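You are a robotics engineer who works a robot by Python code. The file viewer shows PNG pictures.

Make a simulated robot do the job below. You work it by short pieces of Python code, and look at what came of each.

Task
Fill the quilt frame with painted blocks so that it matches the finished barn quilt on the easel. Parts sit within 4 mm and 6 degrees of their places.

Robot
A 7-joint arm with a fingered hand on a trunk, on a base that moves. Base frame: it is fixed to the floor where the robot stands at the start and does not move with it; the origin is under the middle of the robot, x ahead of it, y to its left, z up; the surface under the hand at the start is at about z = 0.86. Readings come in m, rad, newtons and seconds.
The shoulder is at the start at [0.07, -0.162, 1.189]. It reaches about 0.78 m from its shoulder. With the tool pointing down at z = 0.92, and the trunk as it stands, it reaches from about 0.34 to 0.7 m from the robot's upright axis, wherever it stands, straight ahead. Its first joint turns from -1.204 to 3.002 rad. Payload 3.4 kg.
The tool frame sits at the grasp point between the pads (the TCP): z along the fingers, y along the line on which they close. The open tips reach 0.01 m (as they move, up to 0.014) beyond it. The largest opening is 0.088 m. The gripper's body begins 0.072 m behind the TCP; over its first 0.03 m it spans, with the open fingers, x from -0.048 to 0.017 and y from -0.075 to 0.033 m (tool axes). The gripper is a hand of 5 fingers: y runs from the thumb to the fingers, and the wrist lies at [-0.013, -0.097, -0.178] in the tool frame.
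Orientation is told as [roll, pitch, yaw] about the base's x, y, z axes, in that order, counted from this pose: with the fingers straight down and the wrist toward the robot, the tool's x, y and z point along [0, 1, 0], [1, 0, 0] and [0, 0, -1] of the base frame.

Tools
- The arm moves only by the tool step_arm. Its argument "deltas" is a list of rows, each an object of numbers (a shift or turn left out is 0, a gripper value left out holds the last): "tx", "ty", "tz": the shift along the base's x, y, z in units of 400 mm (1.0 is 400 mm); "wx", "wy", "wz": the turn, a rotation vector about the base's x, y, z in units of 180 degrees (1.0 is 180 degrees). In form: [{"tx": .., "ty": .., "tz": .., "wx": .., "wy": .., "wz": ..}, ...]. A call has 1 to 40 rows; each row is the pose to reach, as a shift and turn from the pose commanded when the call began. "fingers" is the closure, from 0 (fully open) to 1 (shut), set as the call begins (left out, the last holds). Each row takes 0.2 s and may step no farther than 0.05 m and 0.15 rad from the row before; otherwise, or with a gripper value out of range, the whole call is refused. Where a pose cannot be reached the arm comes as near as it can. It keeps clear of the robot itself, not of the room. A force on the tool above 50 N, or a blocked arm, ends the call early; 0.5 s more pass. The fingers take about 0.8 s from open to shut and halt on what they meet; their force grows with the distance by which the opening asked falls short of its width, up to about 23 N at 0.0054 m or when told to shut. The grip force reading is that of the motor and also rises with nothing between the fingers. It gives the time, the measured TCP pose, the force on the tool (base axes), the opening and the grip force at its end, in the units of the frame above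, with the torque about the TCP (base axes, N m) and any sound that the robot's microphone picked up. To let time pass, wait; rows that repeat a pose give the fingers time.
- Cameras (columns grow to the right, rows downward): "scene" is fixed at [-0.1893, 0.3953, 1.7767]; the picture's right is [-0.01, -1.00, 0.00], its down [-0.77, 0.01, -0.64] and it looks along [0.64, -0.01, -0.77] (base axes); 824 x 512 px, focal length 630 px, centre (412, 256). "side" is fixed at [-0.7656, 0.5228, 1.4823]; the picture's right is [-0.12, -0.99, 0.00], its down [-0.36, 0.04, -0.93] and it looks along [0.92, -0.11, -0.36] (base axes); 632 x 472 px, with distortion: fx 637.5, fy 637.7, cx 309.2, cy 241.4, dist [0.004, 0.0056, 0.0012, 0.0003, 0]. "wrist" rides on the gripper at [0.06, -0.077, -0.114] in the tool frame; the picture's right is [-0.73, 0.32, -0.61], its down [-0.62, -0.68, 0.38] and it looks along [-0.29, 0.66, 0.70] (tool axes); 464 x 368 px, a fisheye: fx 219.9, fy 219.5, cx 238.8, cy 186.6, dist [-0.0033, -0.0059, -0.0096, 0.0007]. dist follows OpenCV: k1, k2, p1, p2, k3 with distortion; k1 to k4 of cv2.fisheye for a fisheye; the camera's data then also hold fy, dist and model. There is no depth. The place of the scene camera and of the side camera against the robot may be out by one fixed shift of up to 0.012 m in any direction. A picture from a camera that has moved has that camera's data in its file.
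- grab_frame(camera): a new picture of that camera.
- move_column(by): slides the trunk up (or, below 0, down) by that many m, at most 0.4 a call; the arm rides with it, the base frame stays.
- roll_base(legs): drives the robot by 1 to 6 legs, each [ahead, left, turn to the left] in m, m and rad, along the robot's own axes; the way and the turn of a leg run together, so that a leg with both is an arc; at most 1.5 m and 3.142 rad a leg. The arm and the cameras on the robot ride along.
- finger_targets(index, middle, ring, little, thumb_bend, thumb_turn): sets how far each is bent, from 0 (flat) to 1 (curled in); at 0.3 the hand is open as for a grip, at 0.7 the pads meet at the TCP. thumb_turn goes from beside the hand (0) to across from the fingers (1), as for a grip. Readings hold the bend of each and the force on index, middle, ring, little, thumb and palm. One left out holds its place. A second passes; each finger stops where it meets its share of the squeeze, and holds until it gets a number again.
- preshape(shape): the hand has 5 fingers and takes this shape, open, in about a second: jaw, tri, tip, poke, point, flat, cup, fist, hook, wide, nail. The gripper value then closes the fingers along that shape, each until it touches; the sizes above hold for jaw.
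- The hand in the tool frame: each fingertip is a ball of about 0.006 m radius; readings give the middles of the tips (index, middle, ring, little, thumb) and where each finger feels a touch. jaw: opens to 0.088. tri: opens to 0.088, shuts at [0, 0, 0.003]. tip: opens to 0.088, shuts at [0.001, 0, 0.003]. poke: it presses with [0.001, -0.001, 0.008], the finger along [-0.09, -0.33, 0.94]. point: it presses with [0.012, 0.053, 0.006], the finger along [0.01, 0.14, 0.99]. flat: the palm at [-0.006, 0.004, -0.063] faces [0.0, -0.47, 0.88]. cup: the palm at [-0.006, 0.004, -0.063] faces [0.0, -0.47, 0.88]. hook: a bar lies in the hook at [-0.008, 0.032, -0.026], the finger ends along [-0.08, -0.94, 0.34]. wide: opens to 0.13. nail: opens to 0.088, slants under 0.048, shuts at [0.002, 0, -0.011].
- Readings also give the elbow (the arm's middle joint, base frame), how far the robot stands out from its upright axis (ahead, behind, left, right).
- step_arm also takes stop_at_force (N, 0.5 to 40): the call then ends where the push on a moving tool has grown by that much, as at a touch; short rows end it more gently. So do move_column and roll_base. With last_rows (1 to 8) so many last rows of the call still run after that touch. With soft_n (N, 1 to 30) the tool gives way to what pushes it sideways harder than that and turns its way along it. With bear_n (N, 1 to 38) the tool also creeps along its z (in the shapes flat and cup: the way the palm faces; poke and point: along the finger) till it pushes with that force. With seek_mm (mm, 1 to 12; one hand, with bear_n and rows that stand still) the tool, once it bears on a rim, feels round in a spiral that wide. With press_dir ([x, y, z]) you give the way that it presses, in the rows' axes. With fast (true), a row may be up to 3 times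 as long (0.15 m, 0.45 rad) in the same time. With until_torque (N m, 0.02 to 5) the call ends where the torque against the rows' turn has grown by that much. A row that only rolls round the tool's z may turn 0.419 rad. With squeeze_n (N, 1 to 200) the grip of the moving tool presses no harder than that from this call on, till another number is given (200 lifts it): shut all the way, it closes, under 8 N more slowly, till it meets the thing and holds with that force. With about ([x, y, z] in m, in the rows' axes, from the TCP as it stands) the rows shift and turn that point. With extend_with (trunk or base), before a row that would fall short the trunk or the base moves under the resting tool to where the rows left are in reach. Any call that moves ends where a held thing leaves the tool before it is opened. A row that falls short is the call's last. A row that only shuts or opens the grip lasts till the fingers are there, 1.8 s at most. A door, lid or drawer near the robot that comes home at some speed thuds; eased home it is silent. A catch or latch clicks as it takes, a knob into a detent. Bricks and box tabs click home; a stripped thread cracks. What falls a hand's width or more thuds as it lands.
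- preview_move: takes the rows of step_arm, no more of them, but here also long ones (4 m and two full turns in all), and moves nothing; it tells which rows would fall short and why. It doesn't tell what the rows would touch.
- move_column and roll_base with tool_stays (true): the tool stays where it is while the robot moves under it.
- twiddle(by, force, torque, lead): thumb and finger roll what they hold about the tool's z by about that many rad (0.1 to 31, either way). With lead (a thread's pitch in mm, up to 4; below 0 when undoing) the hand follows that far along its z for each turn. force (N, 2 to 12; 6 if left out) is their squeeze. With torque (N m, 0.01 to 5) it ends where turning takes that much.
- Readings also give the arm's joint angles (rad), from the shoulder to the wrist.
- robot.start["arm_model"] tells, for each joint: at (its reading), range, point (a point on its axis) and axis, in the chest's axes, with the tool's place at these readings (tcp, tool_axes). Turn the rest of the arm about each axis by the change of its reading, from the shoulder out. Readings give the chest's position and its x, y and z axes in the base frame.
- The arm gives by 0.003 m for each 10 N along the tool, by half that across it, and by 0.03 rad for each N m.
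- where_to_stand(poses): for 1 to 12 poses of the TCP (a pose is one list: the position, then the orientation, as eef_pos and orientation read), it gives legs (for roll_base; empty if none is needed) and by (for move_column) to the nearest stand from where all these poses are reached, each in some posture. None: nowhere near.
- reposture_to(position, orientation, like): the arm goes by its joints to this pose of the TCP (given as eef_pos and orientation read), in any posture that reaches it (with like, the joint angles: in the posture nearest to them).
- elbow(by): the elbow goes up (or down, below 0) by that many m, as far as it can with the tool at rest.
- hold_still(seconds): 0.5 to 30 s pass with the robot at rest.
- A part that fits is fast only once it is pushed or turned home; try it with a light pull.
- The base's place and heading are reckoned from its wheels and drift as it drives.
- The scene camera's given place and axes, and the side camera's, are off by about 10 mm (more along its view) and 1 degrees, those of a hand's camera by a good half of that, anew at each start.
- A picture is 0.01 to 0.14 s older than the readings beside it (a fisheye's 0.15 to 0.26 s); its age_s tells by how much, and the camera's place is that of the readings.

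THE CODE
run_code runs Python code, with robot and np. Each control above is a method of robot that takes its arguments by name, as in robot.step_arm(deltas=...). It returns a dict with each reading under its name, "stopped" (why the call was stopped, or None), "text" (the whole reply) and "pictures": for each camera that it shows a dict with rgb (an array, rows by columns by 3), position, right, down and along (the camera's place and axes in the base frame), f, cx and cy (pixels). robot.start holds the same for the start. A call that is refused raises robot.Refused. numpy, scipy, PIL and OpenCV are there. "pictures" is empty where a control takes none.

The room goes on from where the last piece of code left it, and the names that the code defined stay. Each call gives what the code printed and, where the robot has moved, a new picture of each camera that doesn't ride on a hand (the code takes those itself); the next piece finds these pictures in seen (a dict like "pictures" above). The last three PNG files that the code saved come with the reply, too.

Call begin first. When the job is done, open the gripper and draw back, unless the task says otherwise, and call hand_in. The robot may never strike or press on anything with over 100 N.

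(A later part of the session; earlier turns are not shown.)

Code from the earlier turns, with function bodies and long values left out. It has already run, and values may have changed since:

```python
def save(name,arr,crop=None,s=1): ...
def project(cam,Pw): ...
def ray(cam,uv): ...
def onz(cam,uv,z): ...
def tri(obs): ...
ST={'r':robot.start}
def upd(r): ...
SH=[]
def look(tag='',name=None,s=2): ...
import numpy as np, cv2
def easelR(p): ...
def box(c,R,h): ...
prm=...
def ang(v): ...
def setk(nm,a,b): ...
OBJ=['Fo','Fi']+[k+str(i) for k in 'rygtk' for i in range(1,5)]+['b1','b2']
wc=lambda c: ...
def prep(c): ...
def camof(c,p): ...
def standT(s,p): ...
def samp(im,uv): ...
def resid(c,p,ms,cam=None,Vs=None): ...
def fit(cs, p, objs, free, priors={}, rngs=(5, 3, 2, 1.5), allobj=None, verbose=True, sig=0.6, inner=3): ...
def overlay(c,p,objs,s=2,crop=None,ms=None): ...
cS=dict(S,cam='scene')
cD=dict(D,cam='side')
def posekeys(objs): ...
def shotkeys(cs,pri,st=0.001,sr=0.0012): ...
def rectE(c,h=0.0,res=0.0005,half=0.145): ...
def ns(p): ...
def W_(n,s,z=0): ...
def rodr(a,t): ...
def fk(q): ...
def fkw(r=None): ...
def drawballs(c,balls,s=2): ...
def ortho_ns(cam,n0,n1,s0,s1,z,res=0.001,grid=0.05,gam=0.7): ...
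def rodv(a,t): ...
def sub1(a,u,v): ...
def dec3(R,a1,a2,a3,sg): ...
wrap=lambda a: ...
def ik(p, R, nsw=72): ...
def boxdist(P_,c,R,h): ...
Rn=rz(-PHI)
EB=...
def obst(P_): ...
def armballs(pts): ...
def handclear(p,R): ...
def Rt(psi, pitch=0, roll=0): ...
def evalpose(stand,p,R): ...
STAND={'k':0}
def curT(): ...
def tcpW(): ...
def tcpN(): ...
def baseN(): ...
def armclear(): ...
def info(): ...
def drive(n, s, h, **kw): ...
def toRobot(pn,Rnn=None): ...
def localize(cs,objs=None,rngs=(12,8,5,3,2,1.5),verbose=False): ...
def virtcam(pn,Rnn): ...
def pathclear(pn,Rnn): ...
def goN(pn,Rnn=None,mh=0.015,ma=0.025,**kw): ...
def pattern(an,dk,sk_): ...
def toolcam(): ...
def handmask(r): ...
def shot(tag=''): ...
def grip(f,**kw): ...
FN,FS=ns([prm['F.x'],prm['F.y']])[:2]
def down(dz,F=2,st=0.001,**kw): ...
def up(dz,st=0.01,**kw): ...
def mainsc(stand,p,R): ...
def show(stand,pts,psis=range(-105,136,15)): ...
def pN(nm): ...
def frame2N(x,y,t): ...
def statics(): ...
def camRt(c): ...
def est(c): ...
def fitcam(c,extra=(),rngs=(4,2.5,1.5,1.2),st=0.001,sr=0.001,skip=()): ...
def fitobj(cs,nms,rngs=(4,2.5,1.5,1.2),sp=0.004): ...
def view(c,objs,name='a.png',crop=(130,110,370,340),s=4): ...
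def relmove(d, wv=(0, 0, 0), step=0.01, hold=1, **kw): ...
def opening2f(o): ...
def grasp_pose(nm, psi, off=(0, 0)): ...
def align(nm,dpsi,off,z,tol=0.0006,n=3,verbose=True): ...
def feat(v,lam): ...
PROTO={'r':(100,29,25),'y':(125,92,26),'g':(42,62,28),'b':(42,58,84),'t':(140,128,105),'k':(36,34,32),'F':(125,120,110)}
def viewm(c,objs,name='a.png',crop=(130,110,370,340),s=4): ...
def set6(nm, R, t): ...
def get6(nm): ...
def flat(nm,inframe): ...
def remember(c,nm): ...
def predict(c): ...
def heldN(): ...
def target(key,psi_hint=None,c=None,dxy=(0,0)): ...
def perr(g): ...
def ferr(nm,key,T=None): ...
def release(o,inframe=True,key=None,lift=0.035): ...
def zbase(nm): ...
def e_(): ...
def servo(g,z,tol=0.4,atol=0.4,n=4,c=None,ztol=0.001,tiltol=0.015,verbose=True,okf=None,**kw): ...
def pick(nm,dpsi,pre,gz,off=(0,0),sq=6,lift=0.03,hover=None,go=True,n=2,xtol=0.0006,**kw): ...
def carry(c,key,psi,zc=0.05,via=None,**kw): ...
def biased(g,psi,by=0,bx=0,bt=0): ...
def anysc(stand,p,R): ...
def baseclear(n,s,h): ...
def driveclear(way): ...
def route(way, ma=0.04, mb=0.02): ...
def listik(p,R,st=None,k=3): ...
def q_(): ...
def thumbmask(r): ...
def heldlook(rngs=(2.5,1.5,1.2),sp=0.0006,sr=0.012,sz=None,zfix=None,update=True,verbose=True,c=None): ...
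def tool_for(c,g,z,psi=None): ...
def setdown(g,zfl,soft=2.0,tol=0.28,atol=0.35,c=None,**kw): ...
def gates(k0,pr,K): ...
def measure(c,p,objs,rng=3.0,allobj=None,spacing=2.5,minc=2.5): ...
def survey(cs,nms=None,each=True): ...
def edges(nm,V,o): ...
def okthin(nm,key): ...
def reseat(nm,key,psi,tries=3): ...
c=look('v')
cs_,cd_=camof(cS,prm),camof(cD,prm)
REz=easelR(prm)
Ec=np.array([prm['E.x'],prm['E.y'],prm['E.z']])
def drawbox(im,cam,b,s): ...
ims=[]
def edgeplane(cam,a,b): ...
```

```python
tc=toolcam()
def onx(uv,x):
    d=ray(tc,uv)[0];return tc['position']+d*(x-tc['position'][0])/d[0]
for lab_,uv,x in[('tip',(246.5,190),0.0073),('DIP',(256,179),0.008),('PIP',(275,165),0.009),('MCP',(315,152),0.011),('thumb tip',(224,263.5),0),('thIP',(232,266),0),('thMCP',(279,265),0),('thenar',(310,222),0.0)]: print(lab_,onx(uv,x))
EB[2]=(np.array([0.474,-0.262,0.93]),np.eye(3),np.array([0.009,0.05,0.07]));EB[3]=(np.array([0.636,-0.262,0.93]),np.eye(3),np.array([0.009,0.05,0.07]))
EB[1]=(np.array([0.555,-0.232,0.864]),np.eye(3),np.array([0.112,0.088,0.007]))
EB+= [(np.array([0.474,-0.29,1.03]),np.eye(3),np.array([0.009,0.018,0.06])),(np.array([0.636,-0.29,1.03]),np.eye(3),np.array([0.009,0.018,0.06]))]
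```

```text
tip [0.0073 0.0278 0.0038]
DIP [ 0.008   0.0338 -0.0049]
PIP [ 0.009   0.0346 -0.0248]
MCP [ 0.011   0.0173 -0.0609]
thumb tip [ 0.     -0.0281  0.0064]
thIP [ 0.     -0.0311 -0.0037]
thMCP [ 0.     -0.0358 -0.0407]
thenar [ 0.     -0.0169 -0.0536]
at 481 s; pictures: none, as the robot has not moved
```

```python
HB=np.array([[-0.0125,-0.0637,-0.134,0.04],[-0.013,-0.03,-0.09,0.038],[0.062,-0.08,-0.116,0.02],[0.03,-0.07,-0.125,0.013],[0.008,0.034,-0.005,0.008],[-0.007,0.034,-0.005,0.008],[0.009,0.036,-0.025,0.0095],[-0.008,0.036,-0.025,0.0095],[0.007,0.018,-0.06,0.014],[-0.03,0.018,-0.06,0.017],[-0.028,0.018,-0.035,0.014],[0,-0.031,-0.004,0.009],[0,-0.036,-0.04,0.014],[-0.005,-0.02,-0.055,0.026]])
def beststands(poses,ns_=(0.06,0.12,0.18),ss_=(-0.15,-0.08,0,0.08,0.16),hs=(-20,0,20,40,60),zs=(1.15,1.22,1.3,1.38,1.44),top=5,branch='main'):
    res_=[]
    for n in ns_:
      for s in ss_:
        for h in hs:
          if baseclear(n,s,h)<0.018: continue
          for z in zs:
            st=(n,s,h,z);sc=1;info_=None
            for p,R in poses:
                e=evalpose(st,np.array(p),R)
                if e is None: sc=-1;break
                Q=e['Q'];v=np.minimum(e['scs'],-Q[:,5]-0.1) if branch=='main' else e['scs']
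                v=np.where((Q[:,2]<0.2)&(Q[:,4]>-1.2)&(Q[:,0]>0),v,-1);i=v.argmax()
                if v[i]<sc: sc=v[i]
                if info_ is None: info_=(np.round(Q[i],2),round(e['cls'][i],3),np.round(e['els'][i],2),int((v>0.1).sum()))
                if sc<0: break
            if sc>0: res_.append((sc,st,info_))
    res_.sort(key=lambda t:-t[0])
    for r_ in res_[:top]: print('  ',round(r_[0],2),r_[1],*r_[2])
def gp(nm,psi,off=(0,0),z=(0.87,0.92)):
    g,R=grasp_pose(nm,psi,off);print(nm,psi,off,g[:2],'hand clear',[round(handclear(np.array([g[0],g[1],zz]),R),3) for zz in z]);return [((g[0],g[1],zz),R) for zz in z]
beststands(gp('g2',2))
beststands(gp('g3',17));beststands(gp('g4',-1,(-0.012,0)));beststands(gp('t3',1.3,(0,0.004)));beststands(gp('t4',8,(0,0.004)))
```

```text
g2 2 (0, 0) [ 0.828  -0.0339] hand clear [np.float64(0.024), np.float64(0.024)]
   0.65 (0.18, 0.16, 0, 1.3) [ 0.84  0.37 -0.83  0.81  0.62 -0.75  0.32] 0.086 [ 0.48 -0.09  1.12] 30
   0.65 (0.12, 0.08, 20, 1.3) [ 0.77  0.5  -0.53  0.74  0.51 -0.77  0.36] 0.077 [ 0.48 -0.1   1.12] 28
   0.65 (0.06, 0.08, 40, 1.22) [ 0.76  1.05 -0.76  0.82  0.98 -0.76  0.45] 0.068 [ 0.48 -0.11  1.11] 23
   0.65 (0.12, 0.16, 40, 1.3) [ 0.18  0.87  0.14  0.92  0.74 -0.76  0.13] 0.102 [ 0.48 -0.06  1.11] 16
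   0.64 (0.12, 0.16, 0, 1.15) [ 1.39  0.42 -1.59  0.71  1.3  -0.77  0.38] 0.071 [ 0.48 -0.1   1.1 ] 30
g3 17 (0, 0) [ 0.4213 -0.3925] hand clear [np.float64(0.017), np.float64(0.026)]
   0.09 (0.12, -0.15, 40, 1.38) [ 0.34  1.26 -2.31  1.83 -0.89 -1.28  2.86] 0.009 [ 0.48 -0.44  1.27] 0
   0.09 (0.12, -0.15, 40, 1.44) [ 0.01  1.14 -1.9   1.56 -0.92 -1.13  2.87] 0.009 [ 0.44 -0.44  1.29] 0
   0.09 (0.06, 0.08, 0, 1.38) [ 0.21  1.16 -0.99  1.03  2.7  -0.38 -1.59] 0.009 [ 0.17 -0.35  1.24] 0
   0.09 (0.06, 0.08, 0, 1.44) [ 0.29  0.88 -0.94  0.53  2.71 -0.59 -1.8 ] 0.009 [ 0.21 -0.3   1.24] 0
   0.09 (0.18, 0.08, -20, 1.3) [ 1.07  1.34 -1.93  1.57  2.49 -0.22 -1.34] 0.009 [ 0.16 -0.4   1.25] 0
g4 -1 (-0.012, 0) [ 0.5125 -0.3963] hand clear [np.float64(0.018), np.float64(0.02)]
   0.33 (0.06, -0.15, -20, 1.38) [ 1.14  0.43 -2.16  1.32  0.21 -0.53  1.69] 0.033 [ 0.28 -0.51  1.24] 27
   0.33 (0.06, -0.15, -20, 1.44) [ 0.7   0.37 -1.49  0.99  0.28 -0.44  1.  ] 0.033 [ 0.22 -0.47  1.21] 27
   0.33 (0.06, -0.08, 20, 1.38) [ 0.81  1.29 -2.07  1.52 -0.51 -0.51  2.52] 0.033 [ 0.34 -0.46  1.3 ] 6
   0.33 (0.06, 0, -20, 1.3) [ 1.07  0.8  -1.68  1.31  0.95 -0.44  0.56] 0.033 [ 0.19 -0.44  1.19] 26
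   0.33 (0.06, 0, -20, 1.38) [ 0.7   0.59 -1.13  0.96  1.03 -0.45  0.01] 0.033 [ 0.19 -0.38  1.18] 22
t3 1.3 (0, 0.004) [ 0.616  -0.4013] hand clear [np.float64(0.039), np.float64(0.041)]
   0.59 (0.18, -0.15, -20, 1.3) [ 1.2   0.65 -1.97  1.68  0.39 -0.7   1.36] 0.063 [ 0.36 -0.56  1.2 ] 16
   0.58 (0.06, -0.08, 0, 1.38) [ 0.45  0.41 -0.14  0.86  0.63 -0.7  -0.3 ] 0.058 [ 0.28 -0.36  1.14] 21
   0.58 (0.12, 0.08, -20, 1.22) [ 1.09  0.74 -1.28  0.95  1.48 -0.71 -0.28] 0.058 [ 0.27 -0.35  1.11] 27
   0.58 (0.12, -0.08, -20, 1.38) [ 0.51  0.2  -0.38  0.92  0.54 -0.73 -0.29] 0.058 [ 0.28 -0.36  1.13] 26
   0.58 (0.12, -0.15, 0, 1.3) [ 0.99  0.99 -1.68  1.66  0.42 -0.68  1.28] 0.06 [ 0.35 -0.55  1.19] 15
t4 8 (0, 0.004) [ 0.8503 -0.3871] hand clear [np.float64(0.001), np.float64(0.001)]
   0.6 (0.18, -0.15, 0, 1.22) [ 1.12  0.55 -1.25  0.83  1.14 -0.73  0.16] 0.06 [ 0.5  -0.45  1.11] 25
   0.59 (0.18, -0.15, 20, 1.3) [ 0.57  0.81 -0.52  0.9   0.94 -0.69  0.03] 0.062 [ 0.51 -0.43  1.13] 20
   0.56 (0.18, -0.15, 20, 1.22) [ 0.88  1.1  -1.13  1.18  1.13 -0.67  0.38] 0.056 [ 0.51 -0.48  1.13] 19
   0.55 (0.18, -0.15, 0, 1.15) [ 1.48  0.64 -1.82  1.01  1.46 -0.65  0.34] 0.055 [ 0.51 -0.47  1.12] 25
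   0.44 (0.12, -0.15, 20, 1.22) [ 1.23  0.85 -1.67  0.61  1.81 -0.54 -0.1 ] 0.044 [ 0.51 -0.41  1.14] 20
at 481 s; pictures: none, as the robot has not moved
```

```python
for a in[('k3',-2.2,(0,0)),('k3',-2.2,(-0.03,0)),('k4',3.4,(0,0)),('k4',3.4,(-0.04,0)),('k4',3.4,(-0.07,0)),('y4',-14.4),('y4',30.6),('r4',-37.4),('r4',7.6),('y3',8.6)]:
    beststands(gp(*a,z=(0.878,0.915)),top=3,ss_=(-0.15,-0.08,0,0.08,0.16,0.25))
```

```text
k3 -2.2 (0, 0) [ 0.7687 -0.3327] hand clear [np.float64(0.0), np.float64(-0.016)]
k3 -2.2 (-0.03, 0) [ 0.7675 -0.3627] hand clear [np.float64(0.025), np.float64(0.009)]
   0.22 (0.18, -0.15, -20, 1.15) [ 1.76  0.19 -2.3   1.28  1.31 -0.53  1.11] 0.022 [ 0.46 -0.46  1.19] 12
   0.22 (0.18, -0.15, -20, 1.22) [ 1.59  0.15 -2.31  1.15  1.17 -0.47  1.18] 0.022 [ 0.47 -0.45  1.21] 17
   0.22 (0.18, -0.15, -20, 1.3) [ 1.35  0.08 -2.28  0.88  1.14 -0.38  1.1 ] 0.022 [ 0.47 -0.43  1.22] 24
k4 3.4 (0, 0) [ 0.7233 -0.3088] hand clear [np.float64(-0.025), np.float64(-0.031)]
k4 3.4 (-0.04, 0) [ 0.7257 -0.3487] hand clear [np.float64(-0.023), np.float64(-0.023)]
   0.13 (0.06, -0.15, 20, 1.15) [ 1.88  1.08 -2.4   1.43  1.22 -0.55  0.96] 0.013 [ 0.42 -0.47  1.18] 7
   0.13 (0.06, -0.15, 20, 1.22) [ 1.65  1.   -2.37  1.31  1.07 -0.4   1.13] 0.013 [ 0.44 -0.45  1.22] 14
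   0.13 (0.06, -0.15, 20, 1.3) [ 1.35  0.89 -2.26  1.07  0.95 -0.27  1.25] 0.013 [ 0.45 -0.42  1.24] 24
k4 3.4 (-0.07, 0) [ 0.7275 -0.3787] hand clear [np.float64(-0.01), np.float64(-0.006)]
   0.43 (0.06, -0.15, 0, 1.15) [ 1.61  0.62 -2.06  1.08  1.46 -0.6   0.59] 0.043 [ 0.4  -0.47  1.15] 13
   0.43 (0.06, -0.15, 0, 1.22) [ 1.39  0.57 -1.9   0.93  1.36 -0.54  0.54] 0.043 [ 0.4  -0.45  1.16] 23
   0.43 (0.06, -0.15, 0, 1.3) [ 1.05  0.39 -1.3   0.53  1.18 -0.55  0.13] 0.043 [ 0.39 -0.4   1.16] 27
y4 -14.4 (0, 0) [ 0.8352 -0.2774] hand clear [np.float64(0.016), np.float64(0.016)]
   0.0 (0.18, -0.08, 60, 1.38) [ 0.76  1.27 -2.53  0.99 -0.48 -0.32 -2.6 ] 0.0 [ 0.63 -0.2   1.29] 0
y4 30.6 (0, 0) [ 0.8352 -0.2774] hand clear [np.float64(0.015), np.float64(0.015)]
   0.31 (0.18, -0.15, 20, 1.22) [ 0.88  0.99 -1.06  1.29  1.21 -0.75  0.07] 0.037 [ 0.53 -0.45  1.11] 15
   0.31 (0.18, -0.15, 40, 1.22) [ 0.09  1.49 -0.58  1.45  1.43 -0.43  0.16] 0.033 [ 0.55 -0.45  1.18] 3
   0.29 (0.18, -0.15, 20, 1.3) [ 0.77  0.85 -1.04  1.05  1.26 -0.59 -0.11] 0.03 [ 0.53 -0.42  1.15] 17
r4 -37.4 (0, 0) [ 0.8374 -0.1383] hand clear [np.float64(0.017), np.float64(0.017)]
   0.65 (0.18, -0.08, 60, 1.44) [ 0.24  0.94 -0.9   0.71  0.57 -0.76  1.97] 0.092 [ 0.59 -0.16  1.25] 25
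   0.65 (0.18, 0.08, 40, 1.38) [ 0.35  1.05 -0.93  0.93  0.56 -0.76  1.7 ] 0.087 [ 0.56 -0.15  1.22] 23
   0.65 (0.12, 0.08, 40, 1.3) [ 0.8   1.15 -1.38  0.85  0.89 -0.76  1.52] 0.088 [ 0.54 -0.13  1.2 ] 22
r4 7.6 (0, 0) [ 0.8374 -0.1383] hand clear [np.float64(0.014), np.float64(0.014)]
   0.47 (0.12, 0.16, 60, 1.15) [ 1.63  1.96 -2.08  0.77  2.23 -0.65 -0.53] 0.047 [ 0.5  -0.09  1.13] 25
   0.45 (0.12, 0.16, 60, 1.22) [ 2.51  2.05 -2.12  0.5   1.48 -0.84 -0.65] 0.049 [ 0.51 -0.05  1.11] 16
   0.43 (0.12, 0.16, 20, 1.22) [ 1.25  0.93 -1.79  0.54  2.14 -0.55 -0.39] 0.043 [ 0.5  -0.12  1.15] 26
y3 8.6 (0, 0) [ 0.7311 -0.076 ] hand clear [np.float64(0.056), np.float64(0.072)]
   0.65 (0.12, 0.25, 20, 1.3) [ 0.19  0.91 -0.08  1.09  1.04 -0.76 -0.2 ] 0.068 [ 0.38 -0.08  1.12] 16
   0.65 (0.12, 0.16, 20, 1.38) [ 0.28  0.5   0.18  0.98  0.61 -0.76 -0.31] 0.068 [ 0.39 -0.08  1.13] 18
   0.65 (0.12, 0.25, 0, 1.3) [ 0.74  0.59 -0.58  0.83  0.98 -0.77 -0.28] 0.068 [ 0.38 -0.07  1.12] 26
at 481 s; pictures: none, as the robot has not moved
```

```python
print('rack top',Rn@tri([(cs_,(800,283)),(cd_,(609,257))])[0],tri([(cs_,(800,283)),(cd_,(609,257))])[1])
EB[4]=(np.array([0.1,-0.75,0.90]),np.eye(3),np.array([0.27,0.27,0.07]))
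pts={'g2':(*pN('g2')[:2],0.87),'g2h':(*pN('g2')[:2],0.93),'FR':(FN+0.068,FS-0.068,0.883),'NR':(FN-0.068,FS-0.068,0.883),'NL':(FN-0.068,FS+0.068,0.883)}
def mainsc(stand,p,R):
    e=evalpose(stand,p,R)
    if e is None: return -1,None
    Q=e['Q'];sc=np.minimum(e['scs'],-Q[:,5]-0.15);sc=np.where((Q[:,2]<0.2)&(Q[:,4]>-1.2)&(Q[:,0]>0),sc,-1)
    i=sc.argmax();return (sc[i] if handclear(p,R)>0.008 else -1),Q[i]
for st in[(0.17,0.16,0,1.3),(0.17,0.16,15,1.3),(0.15,0.2,10,1.3),(0.12,0.2,15,1.3)]: show(st,pts)
```

```text
rack top [ 0.3292 -0.5015  0.919 ] [array([-0.5, -0. ]), array([ 0.4, -0. ])]
(0.17, 0.16, 0, 1.3)
   .|....66|65....|.... g2
   .|..3456|666...|.... g2h
   .|.00012|443212|2342 FR
   0|.....0|112223|2223 NR
   0|00....|.11123|3345 NL
(0.17, 0.16, 15, 1.3)
   .|..3456|6664..|.... g2
   .|.22346|65664.|.... g2h
   .|..0012|342022|2343 FR
   0|.....0|11.00.|.234 NR
   0|0.....|.00112|2344 NL
(0.15, 0.2, 10, 1.3)
   .|...566|64....|.... g2
   .|..3456|665...|.... g2h
   .|001124|542332|2332 FR
   .|....01|21.0.1|2344 NR
   0|0.....|.11123|3455 NL
(0.12, 0.2, 15, 1.3)
   .|.....4|......|.... g2
   .|...566|65....|.... g2h
   0|001234|531232|2321 FR
   0|....02|1.20.1|2344 NR
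   0|0.....|011232|4555 NL
at 481 s; pictures: none, as the robot has not moved
```

```python
goN((0.68,0.14,0.98),Rt(15));print(q_(),armclear())
r=drive(0.17,0.16,0,order='shiftfirst',tool_stays=True);info()
upd(robot.move_column(by=-0.07,tool_stays=True));info()
c=look('loc');localize([c])
goN((0.74,0.03,0.95),Rt(5));c2=look('loc');localize([c,c2]);info()
```

```text
[ 1.35  1.74 -2.49  2.14 -0.14 -0.91  2.25] (0.22, 0.171, array([ 0.6128, -0.0452,  1.3755]))
t 491.2 tcpN [0.6808 0.1297 0.9794] rpy [ 0.  -0.  14.1] F [-0.1, 0.5, -0.1] open 0.0396 ff [0.1, 0.0, 0.1, 0.0, 0.0, 0.1] q [1.433, 0.354, -2.25, 1.644, 0.449, -0.798, 1.784] clear (0.221, 0.171, array([ 0.5304, -0.0942,  1.3316])) base [ 0.172  0.158 -0.656  1.391]
t 492.9 tcpN [0.6809 0.1301 0.9798] rpy [ 0.1 -0.  14.1] F [0.0, 0.2, -0.3] open 0.0396 ff [0.1, 0.0, 0.0, 0.1, 0.0, 0.0] q [1.621, 0.398, -2.243, 1.815, 0.602, -0.848, 1.735] clear (0.202, 0.171, array([ 0.532 , -0.1063,  1.3164])) base [ 0.172  0.158 -0.656  1.32 ]
stand 10 [np.float64(0.009), np.float64(0.0088), np.float64(0.009)] med 0.18 n 865 inl 0.91
stand 10 [np.float64(0.0081), np.float64(0.0082), np.float64(0.0108)] med 0.175 n 1538 inl 0.94
t 495.8 tcpN [0.7382 0.0289 0.9483] rpy [ 0.  -0.   4.9] F [-0.3, 0.5, 0.0] open 0.0396 ff [0.1, 0.0, 0.1, 0.0, 0.1, 0.1] q [1.534, 0.559, -2.197, 1.574, 0.674, -0.7, 1.546] clear (0.149, 0.114, array([ 0.5088, -0.1536,  1.2847])) base [ 0.171  0.158 -1.009  1.312]
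at 496 s; pictures: scene, side
```

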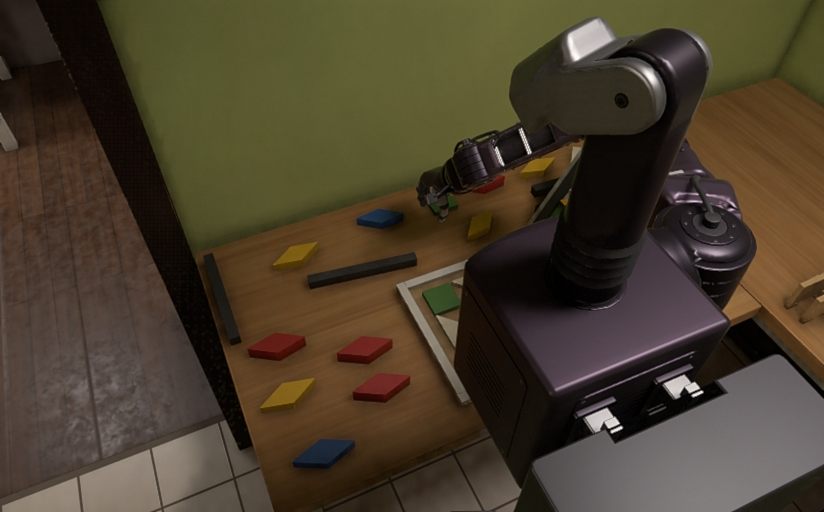

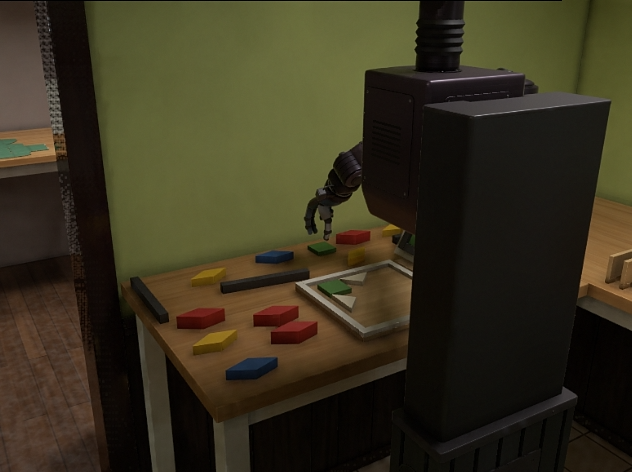

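```python
c=pick('g2',-90,0.064,0.0122,sq=5,lift=0.045,mh=0.01);print(q_(),armclear())
goN((0.70,-0.03,0.93),Rt(0),mh=0.01);print(q_(),armclear());c=heldlook()
g=carry(c,('g',3),0)
c,e=servo(g,prm['zf']+0.016,n=4,tol=0.8,atol=0.7);print(q_(),armclear())
view(c,['g2','t2','Fi']);
```

```text
aligned [-0.5  0.6 -0.8] [ 0.  -0.1  0.1]
  at grasp 4 [-0.1  0.4 -0.1] ff [0.0, 0.0, 0.1, 0.0, 0.0, 0.1]
  closed 0.0529 [1.2, 3.3, 0.0, 0.0, 4.6, 0.1] moved [-0.5 -0.1 -0.5] 66 0.24 touch [[0.0068, 0.0273, 0.0042], [-0.0089, 0.0263, 0.0028], None, None, [0.0001, -0.0278, 0.0025]]
held g2 cam 240 0.14 obj 50 0.16 slip(tool) [-0.  -0.2  0. ] [-0.1 -0.  -0.1] in tool [-0.3 -0.2 12.2] pose [ 0.8287 -0.0341 91.5662] z 0.9026 tilt [-0. -0.] ff [1.2, 3.4, 0.1, 0.1, 4.5, 0.1] open 0.0536
[ 1.35  0.42 -2.09  0.87  1.25 -0.43  0.84] (0.12, 0.024, array([ 0.5187, -0.1127,  1.2338]))
[ 1.37  0.79 -2.03  1.71  0.52 -0.79  1.52] (0.095, 0.112, array([ 0.4627, -0.2103,  1.2551]))
held g2 cam 591 0.19 obj 61 0.1 slip(tool) [ 0.2 -0.   0.2] [0.1 0.1 0.4] in tool [-0.  -0.2 12.4] pose [ 0.6978 -0.0314 89.1608] z 0.9184 tilt [ 0.3 -0.2] ff [1.4, 3.2, 0.1, 0.0, 4.6, 0.0] open 0.0537
t 516.9 tcpN [ 0.5883 -0.0537  0.933 ] rpy [0.2 0.1 0.4] F [0.2, -0.8, -0.6] open 0.0537 ff [1.3, 3.1, 0.0, 0.1, 4.6, 0.0] q [1.307, 1.066, -2.063, 2.128, 0.262, -0.956, 1.635] clear (0.068, 0.077, array([ 0.3944, -0.2659,  1.2535])) base [ 0.171  0.158 -1.009  1.312]
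  servo 3 (1.83 -0.87 -0.41|34.5) (-0.22 0.16 0.09|-1.4) (0.65 0.25 0.22|0.3) tilt [-0.   0.3] F [0.52, 0.22, 0.17] in tool [ 0.  -0.1 12.4]
[ 1.22  1.01 -2.08  2.04  0.16 -0.92  1.71] (0.051, 0.066, array([ 0.4018, -0.2549,  1.2348]))
at 521 s; pictures: scene, side, a.png
```

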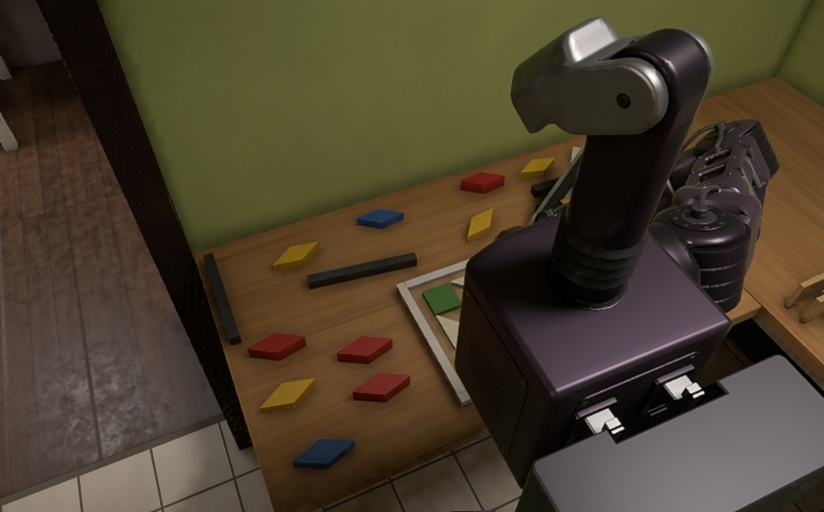

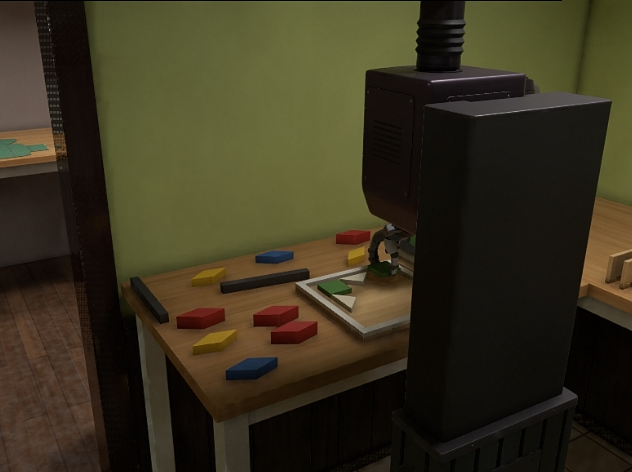

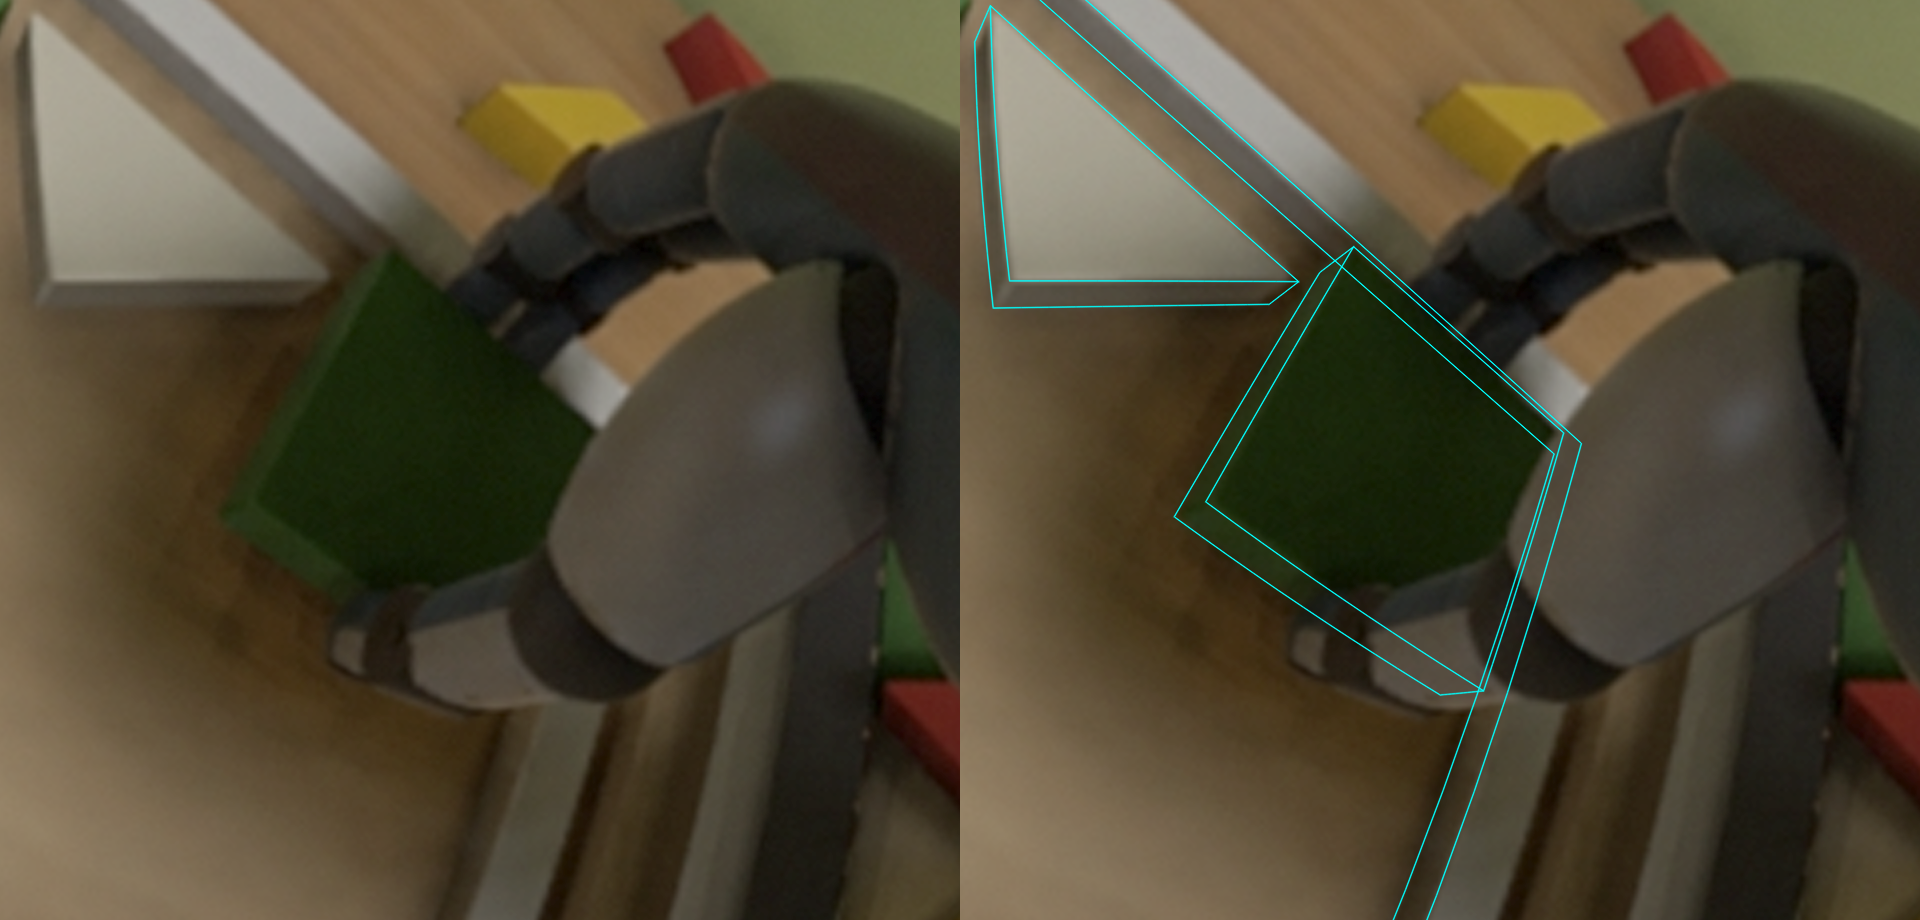

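```python
def gates(k0,pr,K):
    out=0
    for lam in((0.35,0.0) if k0 in'ktF' else(0.15,)):
        ph=feat(pr,lam);dd=np.linalg.norm(ph-feat(np.array(PROTO[k0],float)*0.85,lam),axis=-1)
        di=np.roll(dd,7,1);do=np.roll(dd,-7,1);li=np.log(pr.mean(-1)+4);dl=np.roll(li,7,1)-np.roll(li,-7,1)
        dch=np.linalg.norm((np.roll(ph,7,1)-np.roll(ph,-7,1))[...,:2],axis=-1)
        if k0=='F': gate=np.where((K==1)[:,None],dl>0.03,(do-di>(0.03 if lam else 0.08))|(dl>0.15))*1.0
        else:
            go=np.clip((do-di-0.02)/0.12,0,1)*(di<0.75)
            gc=np.clip((dl-0.03)/0.1,0,1)*np.clip((0.4-dch)/0.15,0,1)*(di<0.6)
            if k0 in'ryg':
                gc=np.maximum(gc,0.6*np.clip((-dl-0.05)/0.1,0,1)*np.clip((0.25-dch)/0.1,0,1)*(di<0.5)*(do<0.4))*(do<0.6)
            gate=np.where((K==1)[:,None],gc,go)
        out=np.maximum(out,gate)
    return out
upd(robot.elbow(by=0.06));print(q_(),armclear())
c,e=servo(g,prm['zf']+0.014,n=4,tol=0.8,atol=0.7)
c,e=setdown(g,prm['zf'],c=c);c=release(0.060,key=('g',3));print(q_(),armclear())
print(reseat('g2',('g',3),0))
```

```text
[ 1.52  0.84 -2.52  2.02  0.06 -0.89  2.08] (0.088, 0.065, array([ 0.4509, -0.2265,  1.2812]))
  servo 2 (0.92 0.58 0.07|2.3) (0.01 0.12 0.16|-0.4) tilt [ 0.3 -0. ] F [0.24, 0.09, -0.36] in tool [ 0.2 -0.2 12.5]
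  servo 2 (0.01 0.12 0.16|10.6) (-0.49 -0.69 0.14|0.4) tilt [-0.3 -0.3] F [0.3, 0.06, 0.01] in tool [ 0.1 -0.3 12.5]
  servo 5 (-0.56 -0.29 0.11|2.7) (-0.70 0.06 0.21|-0.3) (0.26 -0.18 -0.47|-0.4) (-0.72 -0.18 0.03|-0.4) (0.21 -0.10 -0.06|-0.1) tilt [-0.2 -0.1] F [-0.21, 0.26, -0.08] in tool [ 0.2 -0.1 12.3]
  released ff [0.1, 0.0, 0.0, 0.1, 0.1, 0.0] open 0.0615
  shift on release [ 0.01 -0.53  0.29] after lift [ 0.23 -0.26  0.25] 75 0.35
  error [ 0.44 -0.36  0.19]
[ 1.32  1.01 -2.16  2.08  0.18 -0.93  1.74] (0.068, 0.072, array([ 0.4051, -0.2563,  1.2561]))
True
at 535 s; pictures: scene, side
```

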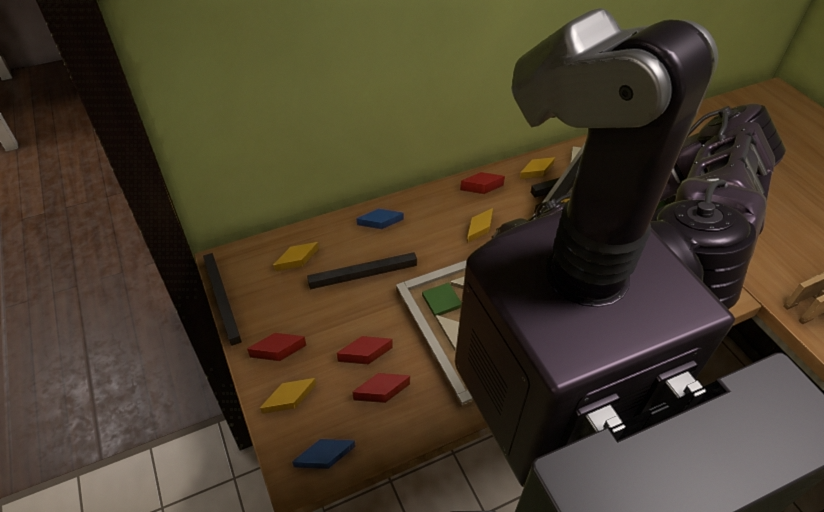

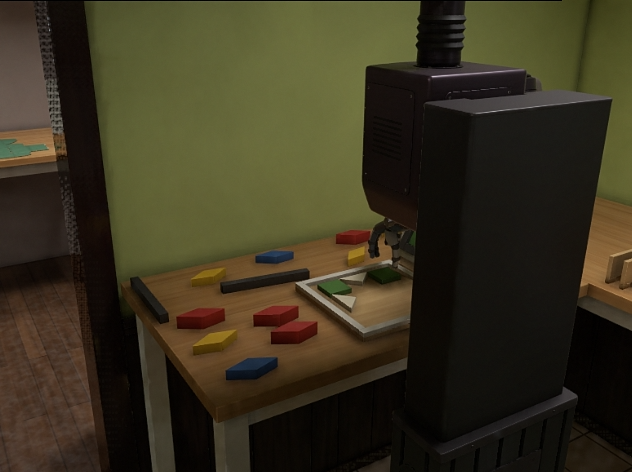

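```python
def natural(stand,p,R):
    # posture near the one the arm seems to prefer (third joint about -2.1)
    e=evalpose(stand,np.array(p),R)
    if e is None: return None
    Q=e['Q'];ok=(Q[:,4]>-1.3)&(Q[:,4]<2.2)&(Q[:,0]>0)&(Q[:,2]<0.2)&(Q[:,5]<0)
    if not ok.any(): return None
    i=np.where(ok,np.abs(Q[:,2]+2.0),9).argmin();return np.round(Q[i],2),round(e['cls'][i],3),round(e['mgs'][i],2),np.round(e['els'][i],2),'worst cl',round(e['cls'][ok].min(),3)
for st in[(0.06,-0.15,-20,1.36),(0.04,-0.15,-30,1.3),(0.0,-0.15,-20,1.3),(0.0,-0.1,-20,1.3)]:
    print(st)
    for nm,psi,off in[('g3',17,(0,0)),('g4',-1,(-0.012,0)),('t3',1.3,(0,0.004))]:
        g_,R=grasp_pose(nm,psi,off)
        for z in(0.87,0.95): print('  ',nm,z,natural(st,(g_[0],g_[1],z),R))
```

```text
(0.06, -0.15, -20, 1.36)
   g3 0.87 (array([ 1.03,  0.74, -2.01,  1.69,  0.11, -0.49,  1.3 ]), np.float64(0.045), np.float64(0.56), array([ 0.2 , -0.57,  1.22]), 'worst cl', np.float64(0.041))
   g3 0.95 (array([ 1.19,  0.86, -1.97,  1.96,  0.35, -0.63,  1.11]), np.float64(0.115), np.float64(0.55), array([ 0.18, -0.6 ,  1.27]), 'worst cl', np.float64(0.045))
   g4 0.87 (array([ 1.1 ,  0.5 , -2.  ,  1.4 ,  0.29, -0.6 ,  1.48]), np.float64(0.065), np.float64(0.56), array([ 0.26, -0.53,  1.22]), 'worst cl', np.float64(0.053))
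   g4 0.95 (array([ 1.25,  0.62, -1.96,  1.68,  0.46, -0.75,  1.37]), np.float64(0.063), np.float64(0.6), array([ 0.25, -0.56,  1.27]), 'worst cl', np.float64(0.055))
   t3 0.87 (array([ 1.09,  0.18, -1.96,  0.71,  1.1 , -0.31,  0.67]), np.float64(0.068), np.float64(0.58), array([ 0.31, -0.44,  1.21]), 'worst cl', np.float64(0.041))
   t3 0.95 (array([ 1.29,  0.34, -1.97,  1.12,  0.93, -0.5 ,  0.93]), np.float64(0.071), np.float64(0.6), array([ 0.31, -0.5 ,  1.27]), 'worst cl', np.float64(0.032))
(0.04, -0.15, -30, 1.3)
   g3 0.87 (array([ 1.22,  0.57, -2.01,  1.72,  0.48, -0.54,  1.01]), np.float64(0.045), np.float64(0.55), array([ 0.17, -0.58,  1.19]), 'worst cl', np.float64(-0.005))
   g3 0.95 (array([ 1.42,  0.63, -2.02,  1.93,  0.66, -0.64,  0.97]), np.float64(0.115), np.float64(0.55), array([ 0.16, -0.59,  1.25]), 'worst cl', np.float64(-0.0))
   g4 0.87 (array([ 1.25,  0.3 , -2.01,  1.38,  0.59, -0.62,  1.24]), np.float64(0.065), np.float64(0.56), array([ 0.23, -0.52,  1.19]), 'worst cl', np.float64(0.021))
   g4 0.95 (array([ 1.45,  0.37, -2.01,  1.6 ,  0.74, -0.73,  1.22]), np.float64(0.063), np.float64(0.56), array([ 0.23, -0.55,  1.25]), 'worst cl', np.float64(0.027))
   t3 0.87 (array([ 1.18, -0.11, -1.99,  0.48,  1.6 , -0.41,  0.17]), np.float64(0.068), np.float64(0.3), array([ 0.29, -0.41,  1.17]), 'worst cl', np.float64(0.045))
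   t3 0.95 (array([ 1.39,  0.06, -1.96,  0.92,  1.3 , -0.55,  0.58]), np.float64(0.071), np.float64(0.47), array([ 0.29, -0.47,  1.23]), 'worst cl', np.float64(0.036))
(0.0, -0.15, -20, 1.3)
   g3 0.87 (array([ 1.2 ,  0.7 , -1.96,  1.69,  0.5 , -0.52,  1.02]), np.float64(0.045), np.float64(0.6), array([ 0.17, -0.57,  1.2 ]), 'worst cl', np.float64(-0.004))
   g3 0.95 (array([ 1.41,  0.78, -1.99,  1.89,  0.69, -0.63,  0.96]), np.float64(0.115), np.float64(0.57), array([ 0.16, -0.59,  1.25]), 'worst cl', np.float64(0.003))
   g4 0.87 (array([ 1.28,  0.42, -2.04,  1.33,  0.62, -0.57,  1.3 ]), np.float64(0.065), np.float64(0.52), array([ 0.23, -0.52,  1.2 ]), 'worst cl', np.float64(0.026))
   g4 0.95 (array([ 1.43,  0.52, -1.98,  1.55,  0.77, -0.72,  1.19]), np.float64(0.063), np.float64(0.59), array([ 0.23, -0.54,  1.25]), 'worst cl', np.float64(0.031))
   t3 0.87 None
   t3 0.95 (array([ 1.39,  0.18, -1.98,  0.82,  1.43, -0.52,  0.49]), np.float64(0.071), np.float64(0.59), array([ 0.28, -0.46,  1.23]), 'worst cl', np.float64(0.043))
(0.0, -0.1, -20, 1.3)
   g3 0.87 (array([ 1.23,  0.77, -2.  ,  1.6 ,  0.66, -0.38,  0.84]), np.float64(0.045), np.float64(0.57), array([ 0.15, -0.53,  1.21]), 'worst cl', np.float64(0.02))
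   g3 0.95 (array([ 1.38,  0.88, -1.94,  1.81,  0.87, -0.54,  0.68]), np.float64(0.115), np.float64(0.63), array([ 0.13, -0.55,  1.25]), 'worst cl', np.float64(0.023))
   g4 0.87 (array([ 1.26,  0.5 , -1.99,  1.26,  0.74, -0.48,  1.08]), np.float64(0.065), np.float64(0.58), array([ 0.22, -0.48,  1.2 ]), 'worst cl', np.float64(0.049))
   g4 0.95 (array([ 1.47,  0.59, -2.04,  1.48,  0.87, -0.59,  1.07]), np.float64(0.063), np.float64(0.53), array([ 0.21, -0.51,  1.26]), 'worst cl', np.float64(0.052))
   t3 0.87 None
   t3 0.95 (array([ 1.39,  0.21, -2.01,  0.69,  1.73, -0.49,  0.16]), np.float64(0.071), np.float64(0.55), array([ 0.28, -0.41,  1.23]), 'worst cl', np.float64(0.037))
at 535 s; pictures: none, as the robot has not moved
```

```python
def column(z,**kw):
    by=z-ST['r']['chest position'][2];by=min(by,ST['r']['trunk travel left (down, up)'][1]-0.003)
    if abs(by)>0.004: upd(robot.move_column(by=float(by),**kw))
goN((0.58,0.0,1.0),Rt(0));goN((0.58,0.0,1.08),Rt(5));column(1.44);info()
route([(0.06,0.16,0),(0.06,-0.15,0),(0.06,-0.15,-20)]);info()
c=look('loc');save('a.png',overlay(c,prm,OBJ,2))
```

```text
t 539.3 tcpN [0.5793 0.0001 1.2062] rpy [ 0.3 -0.   4.8] F [-0.1, -0.2, 0.5] open 0.0615 ff [0.1, 0.0, 0.0, 0.0, 0.0, 0.1] q [1.759, 1.045, -2.033, 2.443, 0.728, -1.196, 1.518] clear (0.283, 0.256, array([ 0.4094, -0.2611,  1.4589])) base [ 0.171  0.158 -1.009  1.439]
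route clearance 0.089 0.028 tcp z 1.206
t 546.8 tcpN [ 0.3911 -0.4438  1.2085] rpy [  0.3  -0.1 -14.7] F [-0.9, -0.7, 1.0] open 0.0615 ff [0.0, 0.0, 0.0, 0.0, 0.1, 0.1] q [1.761, 1.047, -2.033, 2.443, 0.73, -1.194, 1.517] clear (0.292, 0.174, array([ 0.1399, -0.633 ,  1.458 ])) base [  0.058  -0.158 -20.547   1.438]
at 547 s; pictures: scene, side, a.png
```

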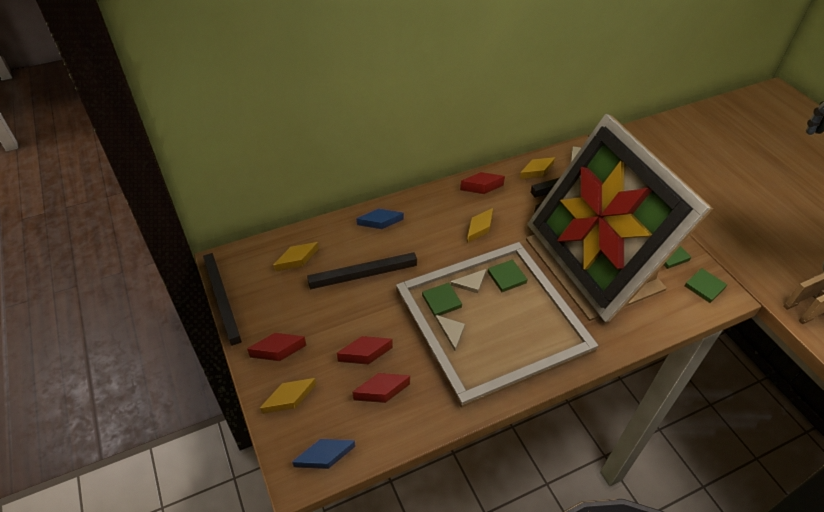

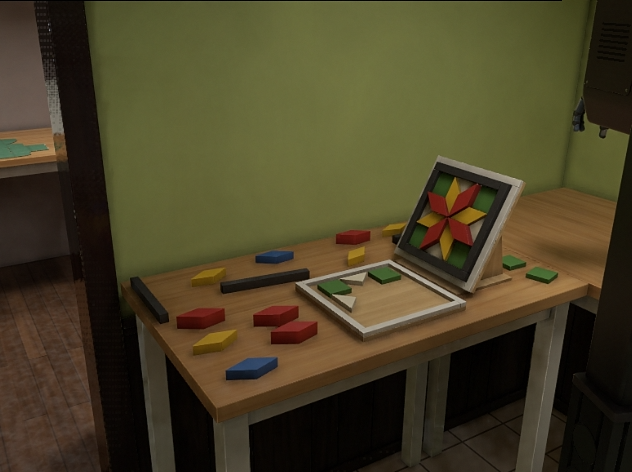

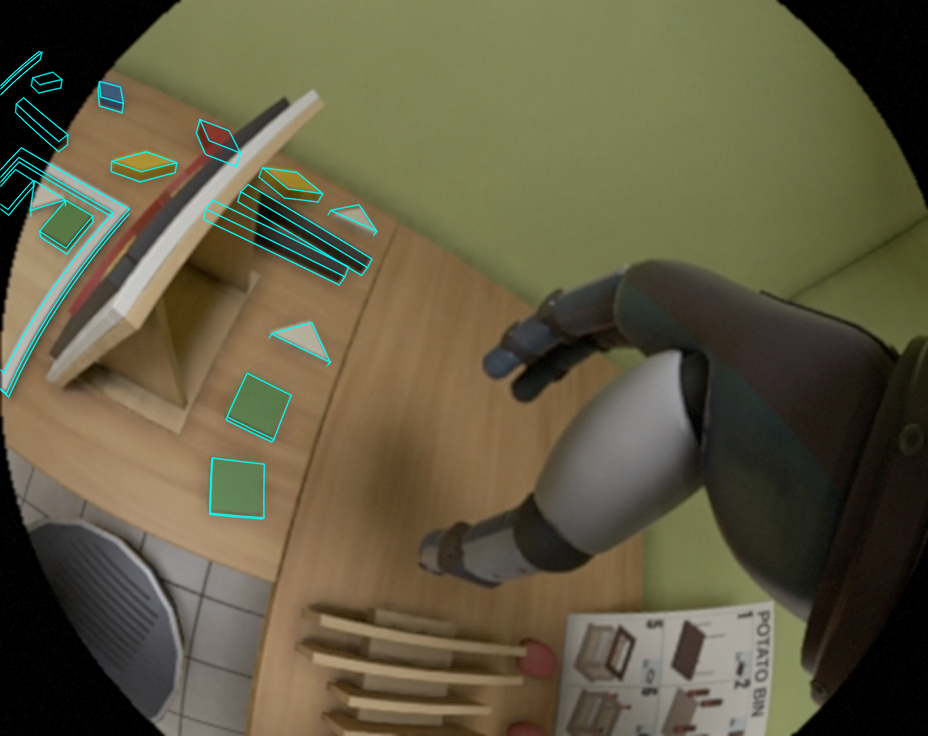

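```python
localize([c]);cs=[c]
goN((0.44,-0.44,1.12),Rt(5));column(1.37);cs.append(look('v'));print(q_(),armclear())
goN((0.55,-0.45,1.0),Rt(10));cs.append(look('v'));print(q_(),armclear())
goN((0.43,-0.42,0.95),Rt(15));cs.append(look('v'));print(q_(),armclear())
def refine(cs,nms):
    k=STAND['k'];keys=['s%d.%d'%(k,i) for i in(0,1,5)];pri={q:(prm[q],0.01) for q in keys}
    sk=shotkeys(cs,pri,0.0006,0.0008);ks=posekeys(nms);pri.update({k_:(prm[k_],0.002 if k_[-1]!='t' else 0.05) for k_ in ks});old={n:pN(n) for n in nms}
    o=fit(cs,prm,statics(),keys+sk+ks,pri,rngs=(5,3,2,1.5),verbose=False)
    print('refine',round(o['med'],2),{n:np.round((pN(n)-old[n])*[1e3,1e3,1],1).tolist() for n in nms})
refine(cs,['g3','g4','t3','t4','k3','k4','y4'])
save('a.png',np.hstack([overlay(c_,prm,['g3','g4','t3','t4','k3','k4','y4','Fo'],1.6) for c_ in cs[2:]]))
c=pick('g3',-90,0.066,0.0122,sq=5,lift=0.02,mh=0.01);print(q_(),armclear())
```

```text
stand 13 [np.float64(0.0067), np.float64(0.0051), np.float64(0.0145)] med 0.105 n 377 inl 0.98
[ 1.62  0.91 -2.15  2.12  0.59 -0.75  1.26] (0.177, 0.099, array([ 0.181 , -0.6239,  1.3635]))
[ 1.52  0.57 -2.21  1.51  0.86 -0.4   1.01] (0.142, 0.075, array([ 0.2692, -0.5669,  1.3386]))
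[ 1.26  0.83 -2.06  1.89  0.35 -0.58  1.18] (0.117, 0.046, array([ 0.1889, -0.6075,  1.2856]))
refine 0.12 {'g3': [1.0, -0.2, 0.1], 'g4': [1.4, -0.2, -0.1], 't3': [0.9, 0.3, 0.2], 't4': [-5.7, -5.6, -0.4], 'k3': [0.3, 0.8, 0.2], 'k4': [1.2, 0.8, 0.3], 'y4': [0.7, 1.6, -0.0]}
  aligned [ 0.4 -0.  -0.2] [ 0.1  0.1 -0.4]
  at grasp 1 [0.  0.3 0.4] ff [0.0, 0.0, 0.1, 0.0, 0.0, 0.0]
  closed 0.0526 [2.0, 2.3, 0.0, 0.0, 4.3, 0.0] moved [-0.6 -0.5 -0.6] 85 0.11 touch [[0.0078, 0.0267, 0.0036], [-0.0071, 0.0273, 0.0026], None, None, [-0.0006, -0.0288, 0.0025]]
held g3 cam 127 0.15 obj 98 0.17 slip(tool) [-0.2 -0.3 -0.3] [-0.2  0.2 -1.5] in tool [-0.4 -0.7 12.3] pose [  0.4216  -0.3934 108.3261] z 0.8787 tilt [-0.2 -0.3] ff [1.7, 2.3, 0.0, 0.0, 4.1, 0.0] open 0.0526
[ 1.04  0.74 -1.98  1.74  0.17 -0.54  1.23] (0.064, 0.035, array([ 0.1956, -0.5834,  1.2353]))
at 568 s; pictures: scene, side, a.png
```

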